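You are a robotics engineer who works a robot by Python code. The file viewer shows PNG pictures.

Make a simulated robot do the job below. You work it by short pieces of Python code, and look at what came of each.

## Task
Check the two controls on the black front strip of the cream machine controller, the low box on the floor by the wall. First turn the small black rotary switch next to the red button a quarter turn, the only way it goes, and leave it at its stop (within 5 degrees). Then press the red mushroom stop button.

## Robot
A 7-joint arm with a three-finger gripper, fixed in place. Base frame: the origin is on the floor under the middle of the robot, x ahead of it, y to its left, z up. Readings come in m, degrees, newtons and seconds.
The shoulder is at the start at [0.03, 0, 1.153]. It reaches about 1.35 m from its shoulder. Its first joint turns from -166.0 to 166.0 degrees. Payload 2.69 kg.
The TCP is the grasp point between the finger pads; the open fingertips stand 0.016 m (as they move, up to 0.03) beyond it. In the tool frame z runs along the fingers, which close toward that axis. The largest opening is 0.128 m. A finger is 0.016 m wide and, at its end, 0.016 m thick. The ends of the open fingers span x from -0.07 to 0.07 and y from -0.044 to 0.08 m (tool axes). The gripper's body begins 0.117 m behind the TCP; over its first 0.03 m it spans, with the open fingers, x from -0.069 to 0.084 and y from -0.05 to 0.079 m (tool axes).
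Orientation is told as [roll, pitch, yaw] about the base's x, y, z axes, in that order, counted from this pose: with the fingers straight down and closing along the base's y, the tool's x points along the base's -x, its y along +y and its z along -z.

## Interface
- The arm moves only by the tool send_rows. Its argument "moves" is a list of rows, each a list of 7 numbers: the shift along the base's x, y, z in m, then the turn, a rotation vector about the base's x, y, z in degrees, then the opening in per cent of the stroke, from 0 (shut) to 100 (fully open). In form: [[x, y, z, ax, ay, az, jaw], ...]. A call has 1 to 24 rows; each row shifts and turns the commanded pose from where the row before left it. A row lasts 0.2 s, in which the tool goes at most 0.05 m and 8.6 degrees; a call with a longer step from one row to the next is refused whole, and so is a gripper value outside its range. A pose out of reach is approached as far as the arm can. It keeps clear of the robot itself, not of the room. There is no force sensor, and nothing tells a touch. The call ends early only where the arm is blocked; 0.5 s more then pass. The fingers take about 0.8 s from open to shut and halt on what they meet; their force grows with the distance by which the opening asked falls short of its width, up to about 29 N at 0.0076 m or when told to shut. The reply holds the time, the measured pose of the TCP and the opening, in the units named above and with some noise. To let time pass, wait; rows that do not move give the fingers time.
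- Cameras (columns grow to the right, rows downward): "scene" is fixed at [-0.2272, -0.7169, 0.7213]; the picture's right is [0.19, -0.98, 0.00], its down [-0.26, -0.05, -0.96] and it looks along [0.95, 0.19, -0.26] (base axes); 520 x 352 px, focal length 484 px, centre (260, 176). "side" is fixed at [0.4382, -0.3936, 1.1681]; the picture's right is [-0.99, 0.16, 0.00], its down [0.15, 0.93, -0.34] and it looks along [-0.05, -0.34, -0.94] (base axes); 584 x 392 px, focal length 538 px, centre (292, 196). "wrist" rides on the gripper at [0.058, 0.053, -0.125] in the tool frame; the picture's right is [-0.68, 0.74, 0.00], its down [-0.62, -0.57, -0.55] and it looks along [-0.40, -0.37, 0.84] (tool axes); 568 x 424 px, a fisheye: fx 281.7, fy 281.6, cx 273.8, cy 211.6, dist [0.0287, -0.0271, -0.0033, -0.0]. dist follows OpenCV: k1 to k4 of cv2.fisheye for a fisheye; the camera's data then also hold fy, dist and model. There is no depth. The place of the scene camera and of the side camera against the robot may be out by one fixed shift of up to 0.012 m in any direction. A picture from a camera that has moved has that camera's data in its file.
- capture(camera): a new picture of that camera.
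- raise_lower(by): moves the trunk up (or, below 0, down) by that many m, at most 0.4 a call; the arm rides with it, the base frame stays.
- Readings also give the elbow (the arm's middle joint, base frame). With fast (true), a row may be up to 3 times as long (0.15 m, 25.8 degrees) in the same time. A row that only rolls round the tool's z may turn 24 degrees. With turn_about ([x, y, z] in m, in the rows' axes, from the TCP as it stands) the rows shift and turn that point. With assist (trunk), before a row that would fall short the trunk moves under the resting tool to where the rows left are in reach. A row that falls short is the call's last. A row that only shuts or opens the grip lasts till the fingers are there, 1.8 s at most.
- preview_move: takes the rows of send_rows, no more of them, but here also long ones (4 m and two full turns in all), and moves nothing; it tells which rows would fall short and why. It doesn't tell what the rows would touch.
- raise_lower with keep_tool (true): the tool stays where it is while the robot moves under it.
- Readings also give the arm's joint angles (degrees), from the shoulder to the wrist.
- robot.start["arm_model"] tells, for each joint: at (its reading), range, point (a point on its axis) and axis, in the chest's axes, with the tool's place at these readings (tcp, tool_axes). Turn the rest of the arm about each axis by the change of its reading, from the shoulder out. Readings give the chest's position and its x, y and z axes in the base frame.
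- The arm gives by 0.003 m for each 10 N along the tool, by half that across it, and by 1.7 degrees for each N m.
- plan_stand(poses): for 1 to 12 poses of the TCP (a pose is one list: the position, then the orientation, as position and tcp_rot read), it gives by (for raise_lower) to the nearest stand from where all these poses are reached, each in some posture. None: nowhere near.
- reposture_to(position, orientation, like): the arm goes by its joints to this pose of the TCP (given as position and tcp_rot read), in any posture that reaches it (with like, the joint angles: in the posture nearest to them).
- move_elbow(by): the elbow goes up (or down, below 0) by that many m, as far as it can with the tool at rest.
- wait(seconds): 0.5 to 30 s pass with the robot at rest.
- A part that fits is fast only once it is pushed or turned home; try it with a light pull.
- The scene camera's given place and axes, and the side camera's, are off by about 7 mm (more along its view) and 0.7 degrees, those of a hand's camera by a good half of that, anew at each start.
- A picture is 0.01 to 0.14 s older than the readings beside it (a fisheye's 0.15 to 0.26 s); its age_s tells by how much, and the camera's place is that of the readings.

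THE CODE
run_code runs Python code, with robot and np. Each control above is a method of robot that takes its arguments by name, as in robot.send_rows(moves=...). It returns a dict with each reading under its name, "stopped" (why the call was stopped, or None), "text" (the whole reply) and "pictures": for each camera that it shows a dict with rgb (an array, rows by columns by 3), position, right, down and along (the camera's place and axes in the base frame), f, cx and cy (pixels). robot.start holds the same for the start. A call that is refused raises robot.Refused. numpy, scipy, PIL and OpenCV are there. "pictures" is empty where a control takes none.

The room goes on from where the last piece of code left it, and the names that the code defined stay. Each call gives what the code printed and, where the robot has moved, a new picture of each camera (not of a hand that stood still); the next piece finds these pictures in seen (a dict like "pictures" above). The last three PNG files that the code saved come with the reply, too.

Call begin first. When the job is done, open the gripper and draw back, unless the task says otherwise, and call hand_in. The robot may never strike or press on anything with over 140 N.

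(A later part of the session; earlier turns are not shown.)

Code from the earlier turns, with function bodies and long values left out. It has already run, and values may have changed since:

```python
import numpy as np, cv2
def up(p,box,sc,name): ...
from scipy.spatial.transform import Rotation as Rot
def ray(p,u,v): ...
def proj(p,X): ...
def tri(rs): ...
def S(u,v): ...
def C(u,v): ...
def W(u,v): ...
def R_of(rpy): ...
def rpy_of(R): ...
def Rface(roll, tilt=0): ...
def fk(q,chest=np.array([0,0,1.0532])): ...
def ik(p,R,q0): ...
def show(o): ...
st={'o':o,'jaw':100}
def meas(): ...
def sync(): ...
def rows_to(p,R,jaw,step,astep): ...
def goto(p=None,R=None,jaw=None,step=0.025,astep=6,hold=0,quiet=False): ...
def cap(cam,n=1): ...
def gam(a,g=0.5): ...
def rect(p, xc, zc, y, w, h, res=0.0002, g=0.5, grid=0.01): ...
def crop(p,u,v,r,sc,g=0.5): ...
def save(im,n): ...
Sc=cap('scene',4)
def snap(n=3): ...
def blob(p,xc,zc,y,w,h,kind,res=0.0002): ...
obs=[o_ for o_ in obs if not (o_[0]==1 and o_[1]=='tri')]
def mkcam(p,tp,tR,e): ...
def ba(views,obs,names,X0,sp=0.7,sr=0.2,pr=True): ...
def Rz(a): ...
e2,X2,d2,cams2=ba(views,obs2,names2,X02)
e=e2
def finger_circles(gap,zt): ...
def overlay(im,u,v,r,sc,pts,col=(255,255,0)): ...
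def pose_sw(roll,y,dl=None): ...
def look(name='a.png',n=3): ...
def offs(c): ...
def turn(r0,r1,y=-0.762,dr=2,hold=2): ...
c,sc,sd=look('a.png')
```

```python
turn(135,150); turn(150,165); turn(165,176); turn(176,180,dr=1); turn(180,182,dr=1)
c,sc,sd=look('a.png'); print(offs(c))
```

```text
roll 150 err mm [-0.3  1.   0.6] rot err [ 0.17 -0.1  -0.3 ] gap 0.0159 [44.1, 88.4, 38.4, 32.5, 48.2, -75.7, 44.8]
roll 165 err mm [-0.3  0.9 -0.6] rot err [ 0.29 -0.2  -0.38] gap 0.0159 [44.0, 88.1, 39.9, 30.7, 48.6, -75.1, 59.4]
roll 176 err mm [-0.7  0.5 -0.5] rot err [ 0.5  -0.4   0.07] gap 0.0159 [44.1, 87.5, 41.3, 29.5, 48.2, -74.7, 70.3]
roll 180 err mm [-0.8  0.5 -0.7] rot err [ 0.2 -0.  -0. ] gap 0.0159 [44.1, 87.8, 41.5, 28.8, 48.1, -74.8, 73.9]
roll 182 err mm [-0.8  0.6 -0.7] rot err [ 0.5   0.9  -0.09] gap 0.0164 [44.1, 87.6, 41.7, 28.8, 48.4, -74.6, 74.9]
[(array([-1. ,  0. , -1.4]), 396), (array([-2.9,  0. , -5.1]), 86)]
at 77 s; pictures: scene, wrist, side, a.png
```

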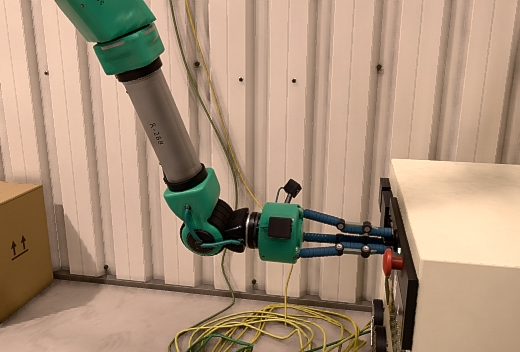

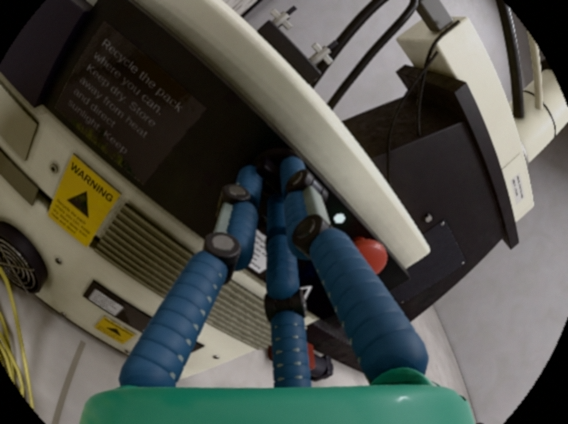

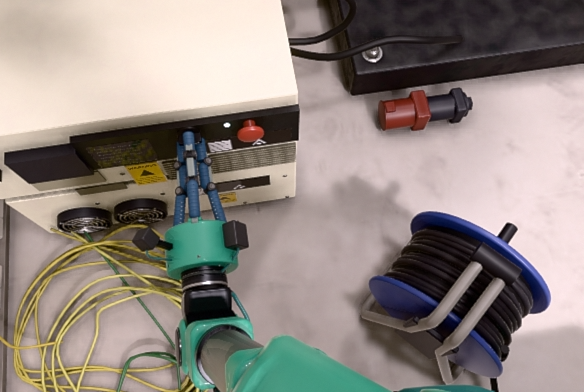

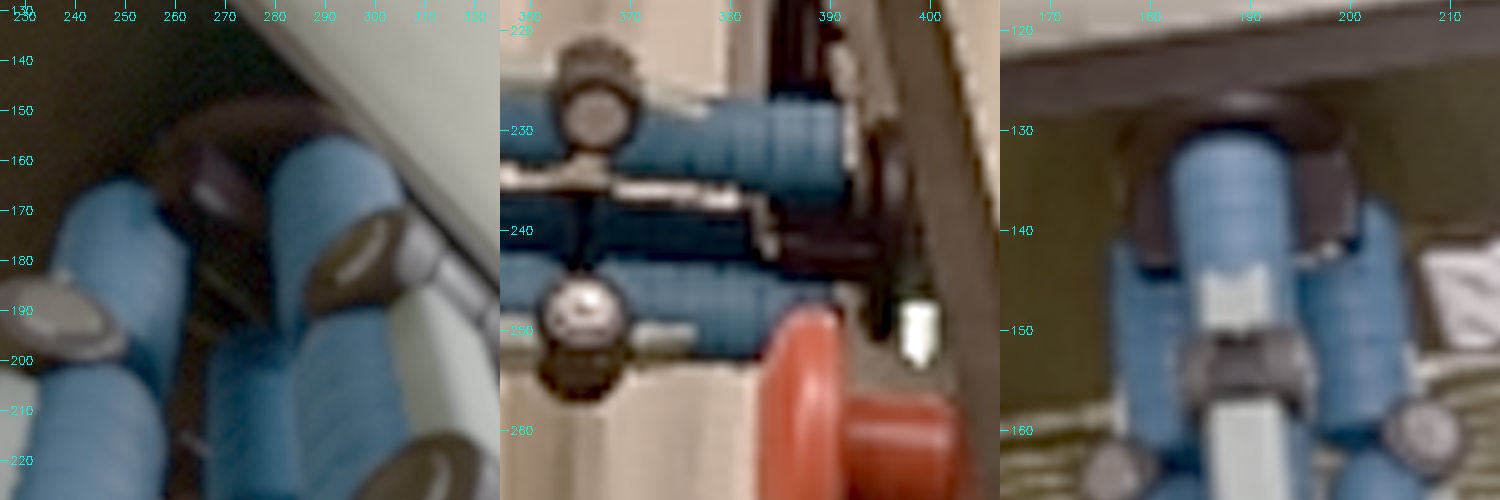

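```python
turn(182,181,dr=1)
goto(jaw=30,hold=4)
goto(pose_sw(181,-0.735)[0],step=0.006)
goto([0.51,-0.70,0.395],Rface(180),jaw=100,step=0.015,hold=3)
w=cap('wrist',4); c=mkcam(w,st['p'],st['R'],e)
save(rect(c,0.526,0.4095,-0.779,0.06,0.06,res=0.0001,grid=0.005),'a.png')
save(rect(c,0.48,0.39,-0.798,0.18,0.12,res=0.0002),'b.png')
b=blob(c,0.518,0.4095,-0.779,0.03,0.016,'w',res=0.0001)
xs,zs=b[4]; ev,evec=np.linalg.eigh(np.cov(xs,zs)); print(b[1],'mark tilt from level',np.degrees(np.arctan(evec[1,1]/evec[0,1])))
```

```text
roll 181 err mm [-0.9  0.6 -0.6] rot err [ 0.5   0.3  -0.29] gap 0.0164 [44.1, 87.6, 41.7, 28.9, 48.4, -74.6, 74.5]
t 81.7 pos [ 0.527  -0.7605  0.4064] err mm [-0.4  1.5 -0.1] rot err [ 0.1 -0.2 -0.2] gap 0.0377 [44.0, 88.0, 41.5, 28.5, 48.4, -74.9, 74.9]
t 83.2 pos [ 0.5279 -0.7344  0.4059] err mm [ 0.5  0.6 -0.6] rot err [ 0.1 -0.3 -0.2] gap 0.0377 [42.4, 85.9, 43.8, 30.4, 49.6, -76.7, 76.2]
t 85.2 pos [ 0.5098 -0.6989  0.3948] err mm [-0.2  1.1 -0.2] rot err [ 0.2 -0.1 -0.3] gap 0.1276 [41.0, 84.6, 46.7, 32.4, 50.4, -79.4, 77.7]
[ 0.51727951 -0.779       0.40972746] mark tilt from level 0.8446466580832511
at 85 s; pictures: scene, wrist, side, a.png, b.png
```

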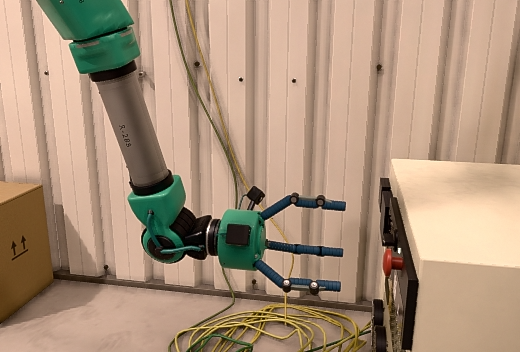

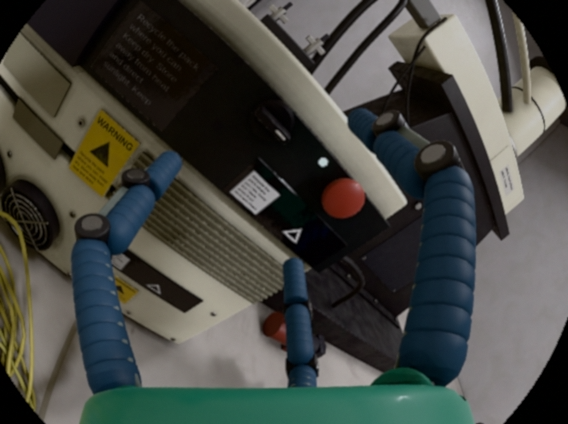

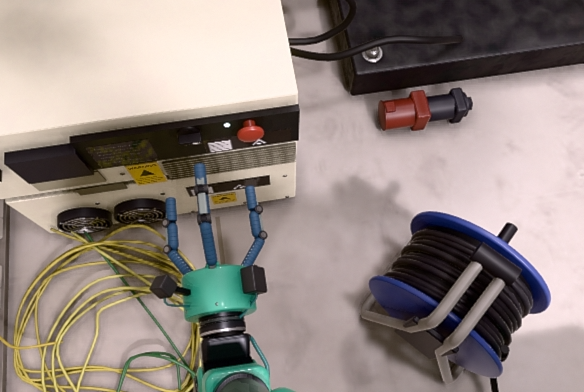

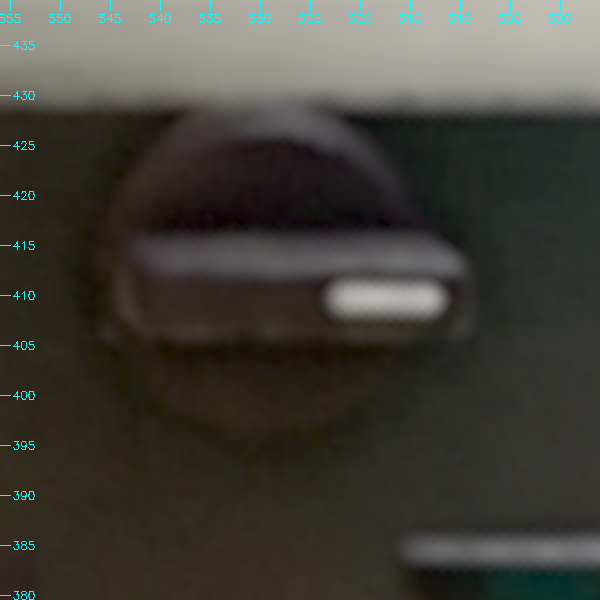

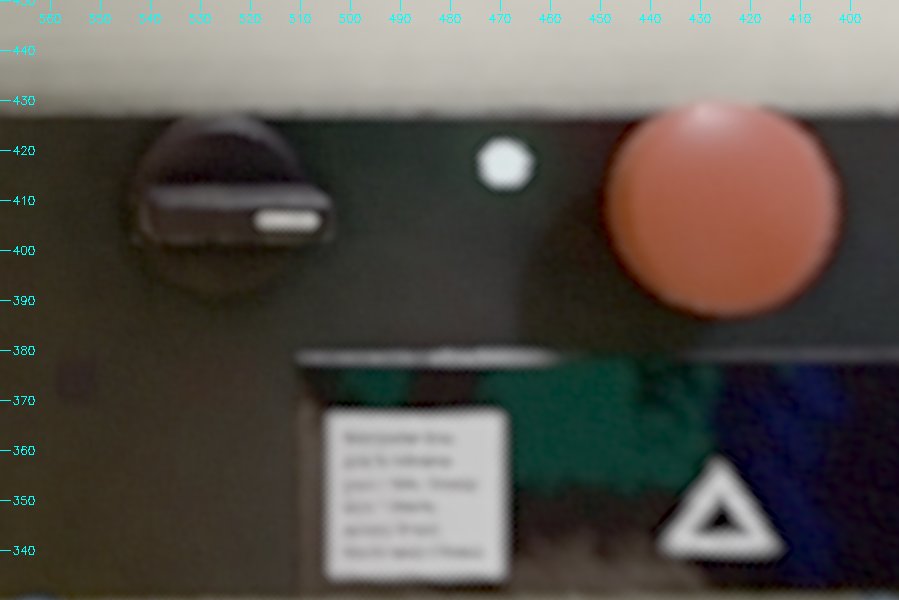

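```python
red=[o_ for o_ in obs if o_[1]=='red']
print('rim centre',tri([ray(cams2[i],*uv) for i,k,uv in red]))
rs=[]
for i,cc in enumerate(cams2):
    b=blob(cc,0.436,0.411,-0.779,0.07,0.07,'red')
    if b is not None: print(i,b[1].round(4),np.round(b[3],1)); rs.append(ray(cc,*b[0]))
B,res=tri(rs); print(B,res)
# scene camera: offset from the known fingertip view, then the crown's y
scp=Sc
print('pred tips',proj(scp,[[0.5085,-0.772,0.4087+0.0234],[0.5085,-0.772,0.4087-0.0234]]),'seen 381.3,229 / 378.8,256')
for y in (-0.768,-0.772,-0.776,-0.798): print(y,proj(scp,[B[0],y,B[2]]))
goto([B[0],-0.70,B[2]],Rface(135),jaw=0,step=0.015,hold=3)
goto([B[0],-0.730,B[2]],step=0.008,hold=2)
def lookb(name,n=3):
    w=cap('wrist',n); sc=cap('scene',n); sd=cap('side',n)
    im=np.hstack([crop(w,275,178,62,4,0.7)[:496],crop(sc,388,260,31,8,0.8),crop(sd,245,135,31,8,0.8)])
    if name: save(im,name)
    return mkcam(w,st['p'],st['R'],e),sc,sd,im
c,sc,sd,im=lookb('a.png'); print(offs(c))
```

```text
rim centre (array([ 0.4358836 , -0.78005603,  0.41162264]), [0.0003, 0.0002, 0.0003, 0.0001, 0.0003, 0.0002, 0.0002])
0 [ 0.4367 -0.779   0.4113] [41.8 39.4]
1 [ 0.4364 -0.779   0.4114] [42.6 40. ]
2 [ 0.4361 -0.779   0.411 ] [40.4 40. ]
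3 [ 0.4365 -0.779   0.4115] [42.6 39.4]
4 [ 0.4364 -0.779   0.4121] [42.4 39.8]
5 [ 0.4364 -0.779   0.4109] [39.8 39.6]
6 [ 0.4361 -0.779   0.4114] [39.6 40.8]
7 [ 0.4367 -0.779   0.4135] [43.6 48.4]
8 [ 0.4363 -0.779   0.4124] [42.2 41.6]
9 [ 0.4355 -0.779   0.4113] [40.8 40. ]
10 [ 0.4378 -0.779   0.4127] [53.8 40.4]
[ 0.43572875 -0.78044722  0.41180768] [0.0003, 0.0003, 0.0002, 0.0003, 0.0002, 0.0003, 0.0004, 0.0002, 0.0001, 0.0003, 0.0005]
pred tips [[384.55578083 233.49714707]
 [382.56407506 260.74897068]] seen 381.3,229 / 378.8,256
-0.768 [383.28298347 265.10179604]
-0.772 [386.13027237 265.33863198]
-0.776 [388.98364661 265.57597409]
-0.798 [404.78685719 266.8904765 ]
t 89.5 pos [ 0.4365 -0.6981  0.4113] err mm [ 0.8  1.9 -0.5] rot err [-0.28 -0.1  -0.12] gap 0.0023 [45.9, 79.6, 48.3, 43.3, 44.5, -84.0, 39.0]
t 90.9 pos [ 0.435  -0.7303  0.4112] err mm [-0.7 -0.3 -0.6] rot err [-0.21 -0.2  -0.09] gap 0.0023 [47.9, 80.9, 46.4, 41.6, 42.6, -82.1, 37.8]
[(array([ 2. ,  0. , -1.3]), 1099), (array([ 2. ,  0. , -1.5]), 204)]
at 91 s; pictures: scene, wrist, side, a.png
```

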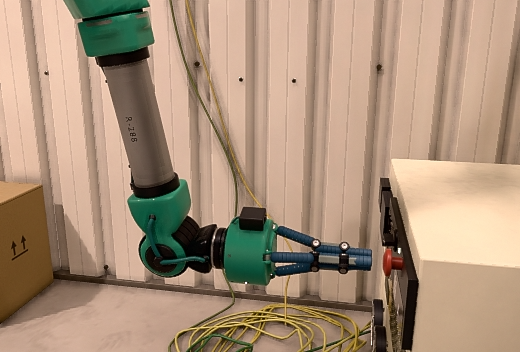

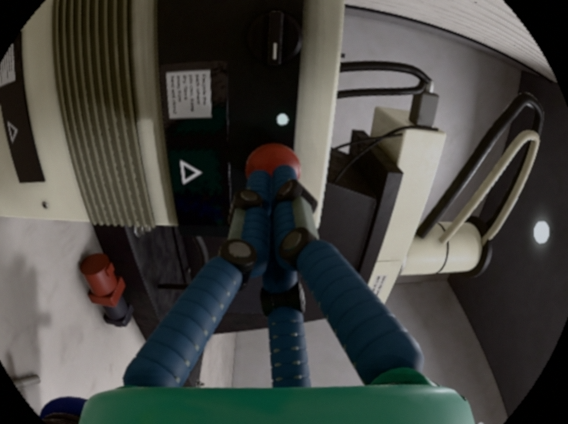

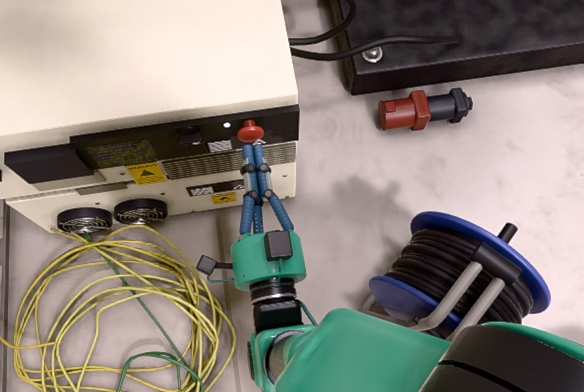

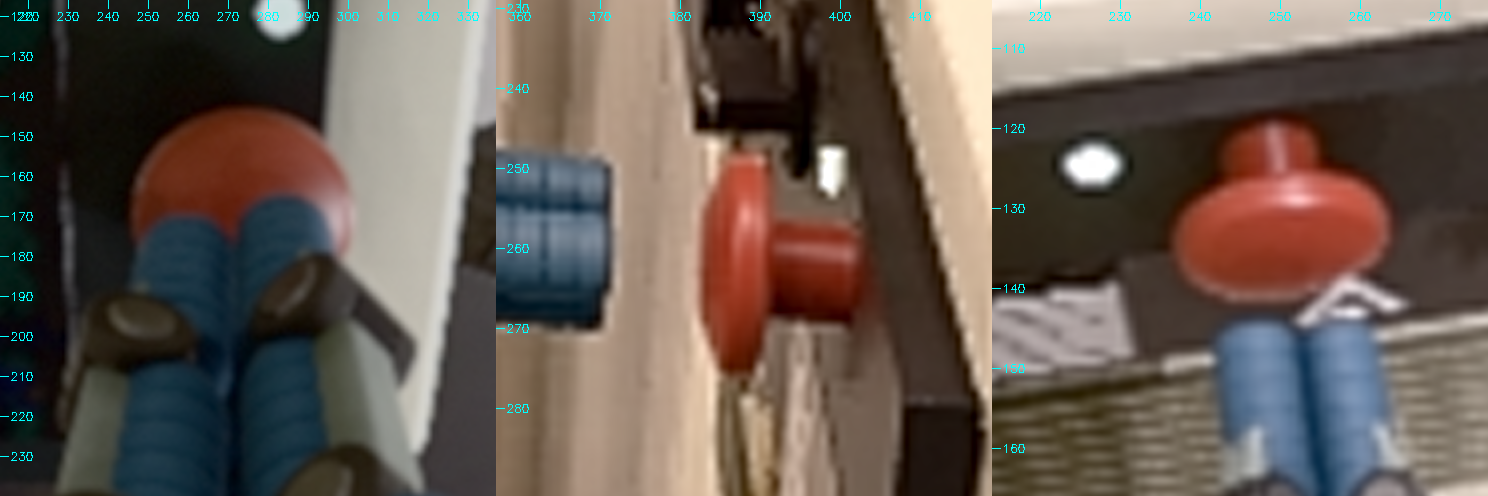

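```python
def capu(sc):
    a=sc['rgb'][246:279,378:408]; f=a[...,0]-1.0*a[...,1]-0.3*a[...,2]
    rows=np.r_[4:9,25:29]; w=np.clip(f[rows]-15,0,None); return float((w.sum(0)*np.arange(378,408)).sum()/w.sum())
def lamp(sd): return float(sd['rgb'][123:127,224:229].mean())
bx,bz=0.4342,0.4128
u0=capu(sc); print(u0,lamp(sd))
ims=[]
for y in (-0.744,-0.748,-0.750,-0.752,-0.754,-0.756):
    o=goto([bx,y,bz],step=0.004,hold=1,quiet=True)
    c,sc,sd,im=lookb(None,2); ims.append(im)
    print(y,o['position'],'lag mm',round((o['position'][1]-y)*1000,1),'cap mm',round((capu(sc)-u0)*1.41,2),'lamp',round(lamp(sd)),o['finger_gap'])
    if o['stopped']: break
save(np.vstack([ims[0],ims[-1]]),'a.png')
```

```text
387.6232095907275 233.71112060546875
-0.744 [0.4327, -0.743, 0.4132] lag mm 1.0 cap mm -0.01 lamp 234 0.0023
-0.748 [0.4342, -0.7451, 0.4126] lag mm 2.9 cap mm 0.1 lamp 234 0.0023
-0.75 [0.4342, -0.7452, 0.4125] lag mm 4.8 cap mm 0.25 lamp 234 0.0023
-0.752 [0.434, -0.7503, 0.4126] lag mm 1.7 cap mm 5.96 lamp 23 0.0023
-0.754 [0.4336, -0.7507, 0.4123] lag mm 3.3 cap mm 6.07 lamp 23 0.0023
-0.756 [0.4336, -0.7508, 0.4123] lag mm 5.2 cap mm 6.04 lamp 23 0.0023
at 98 s; pictures: scene, wrist, side, a.png
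```

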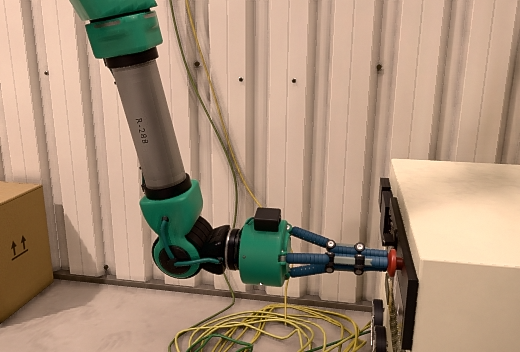

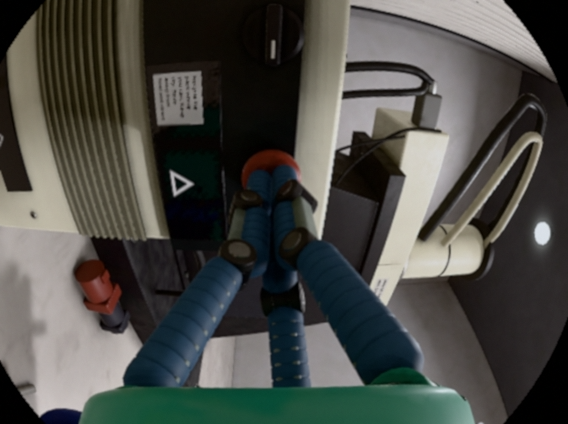

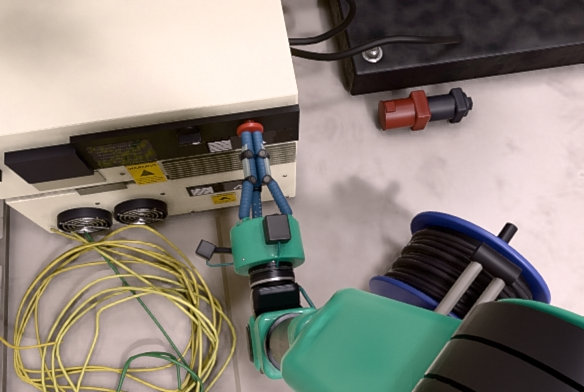

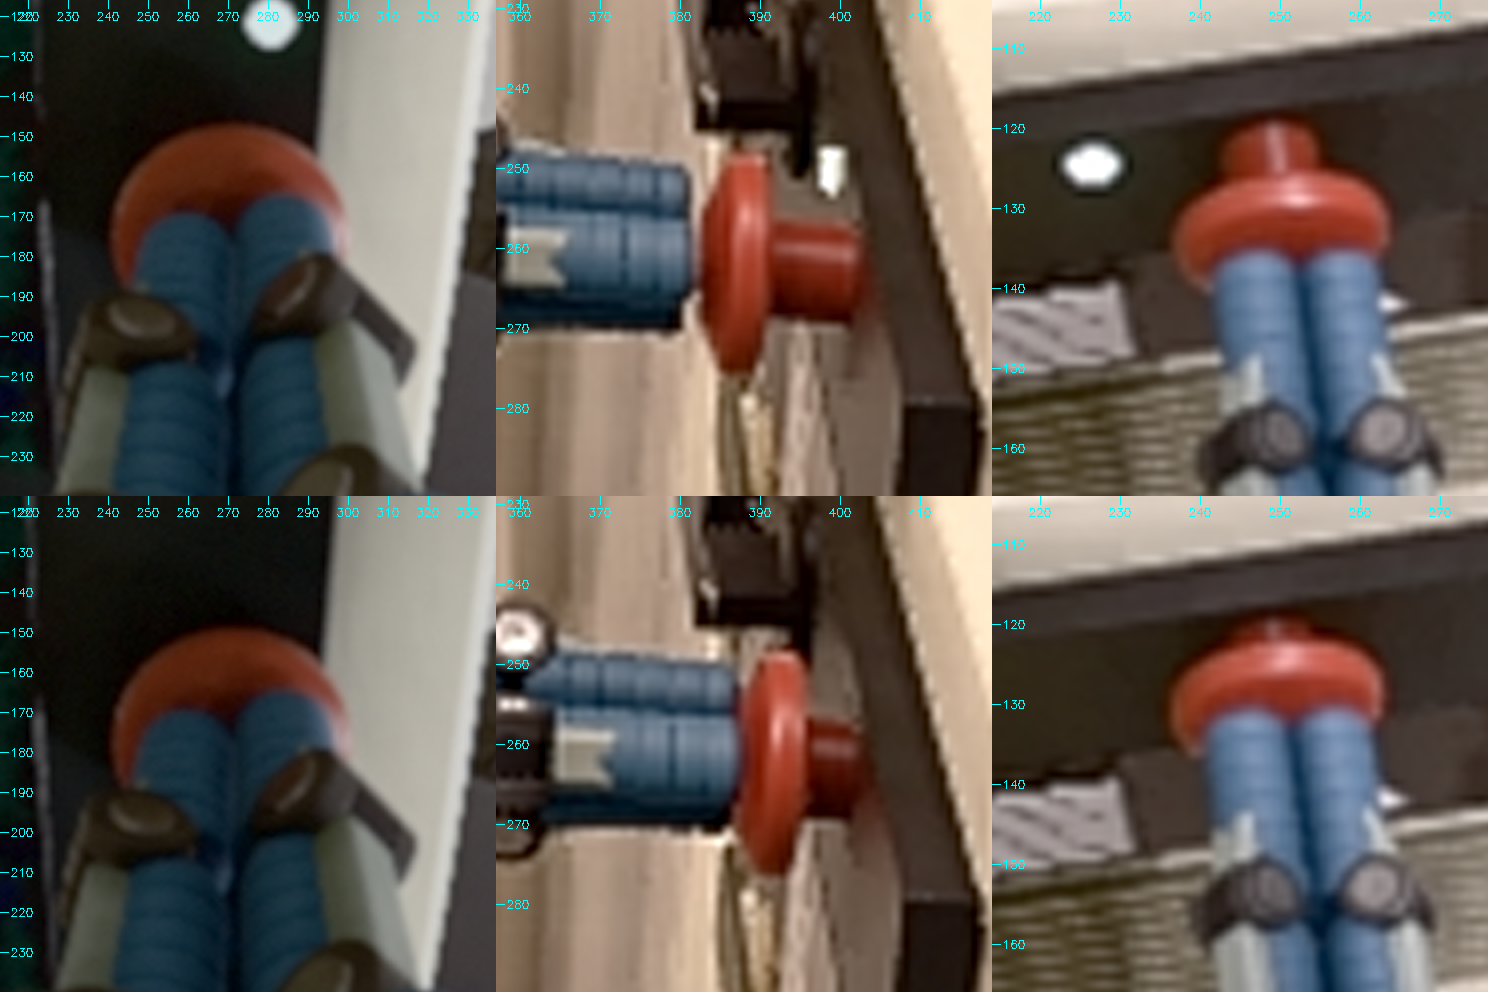

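```python
goto([bx,-0.72,bz],step=0.008)
goto([0.48,-0.68,0.40],Rface(150),step=0.015)
goto(jaw=100,hold=4)
st['o']=robot.wait(seconds=2)
c,sc,sd,im=lookb('a.png',4)
print('cap mm',round((capu(sc)-u0)*1.41,2),'lamp',round(lamp(sd)))
save(rect(c,0.48,0.39,-0.798,0.18,0.12,res=0.0002),'b.png')
b=blob(c,0.518,0.4095,-0.779,0.03,0.016,'w',res=0.0001)
xs,zs=b[4]; ev,evec=np.linalg.eigh(np.cov(xs,zs)); print(b[1],'mark tilt from level',np.degrees(np.arctan(evec[1,1]/evec[0,1])), offs(c))
goto([0.48,-0.60,0.48],step=0.02,hold=1)
```

```text
t 99.1 pos [ 0.4334 -0.7197  0.4135] err mm [-0.8  0.3  0.7] rot err [-0.21 -0.2  -0.09] gap 0.0023 [47.4, 80.2, 47.2, 42.4, 43.1, -82.9, 38.3]
t 100.5 pos [ 0.4797 -0.6775  0.3993] err mm [-0.3  2.5 -0.7] rot err [-0.26  0.   -0.15] gap 0.0023 [41.5, 82.2, 47.3, 39.1, 49.3, -82.9, 51.5]
t 102.9 pos [ 0.4806 -0.6795  0.3999] err mm [ 0.6  0.5 -0.1] rot err [-0.43  0.   -0.15] gap 0.1275 [41.5, 82.2, 47.3, 39.1, 49.3, -82.8, 51.4]
cap mm 5.89 lamp 26
[ 0.51639026 -0.779       0.40925754] mark tilt from level 0.2136857419013537 [(array([0.4, 0. , 0.4]), 1130), (array([0.2, 0. , 0.2]), 212)]
t 106.8 pos [ 0.4794 -0.6004  0.4793] err mm [-0.6 -0.4 -0.7] rot err [-0.26  0.   -0.25] gap 0.1275 [35.2, 67.0, 56.1, 51.5, 55.1, -87.2, 55.6]
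at 107 s; pictures: scene, wrist, side, a.png, b.png
```

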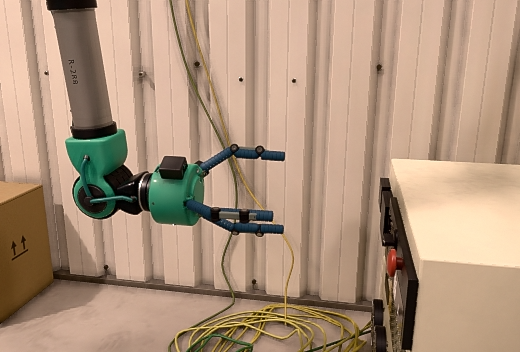

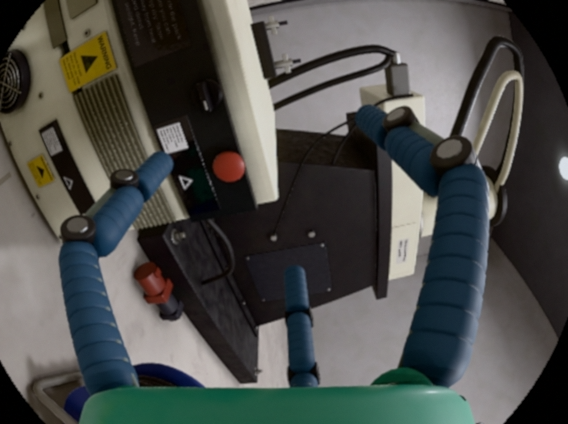

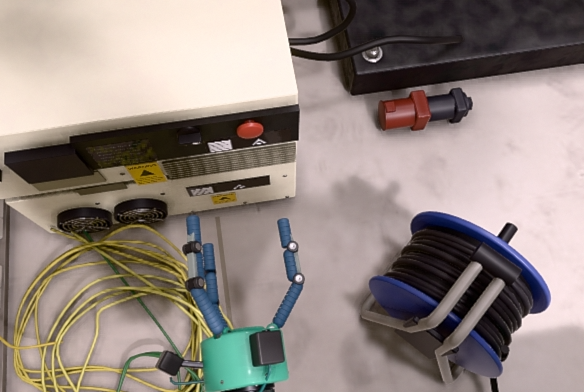

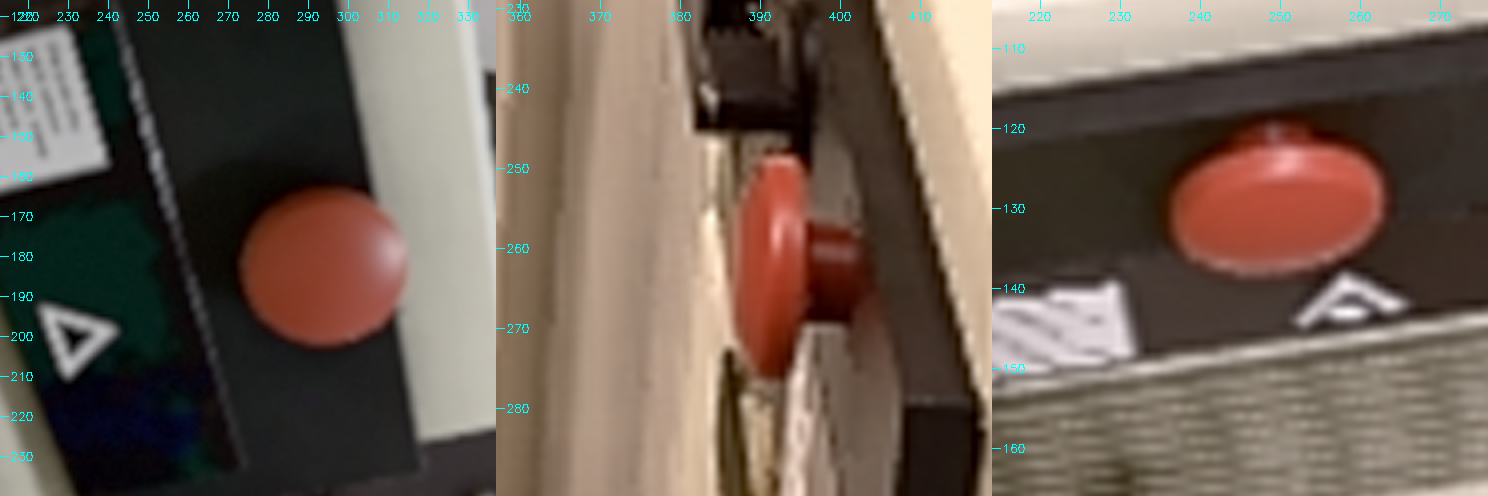

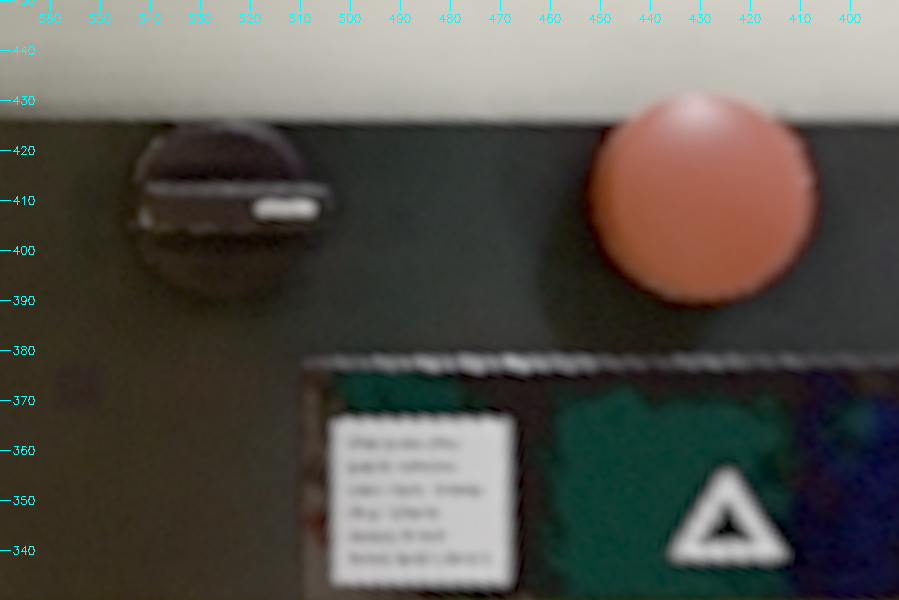

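Request:
hand_in()

```text
Handed in.
```

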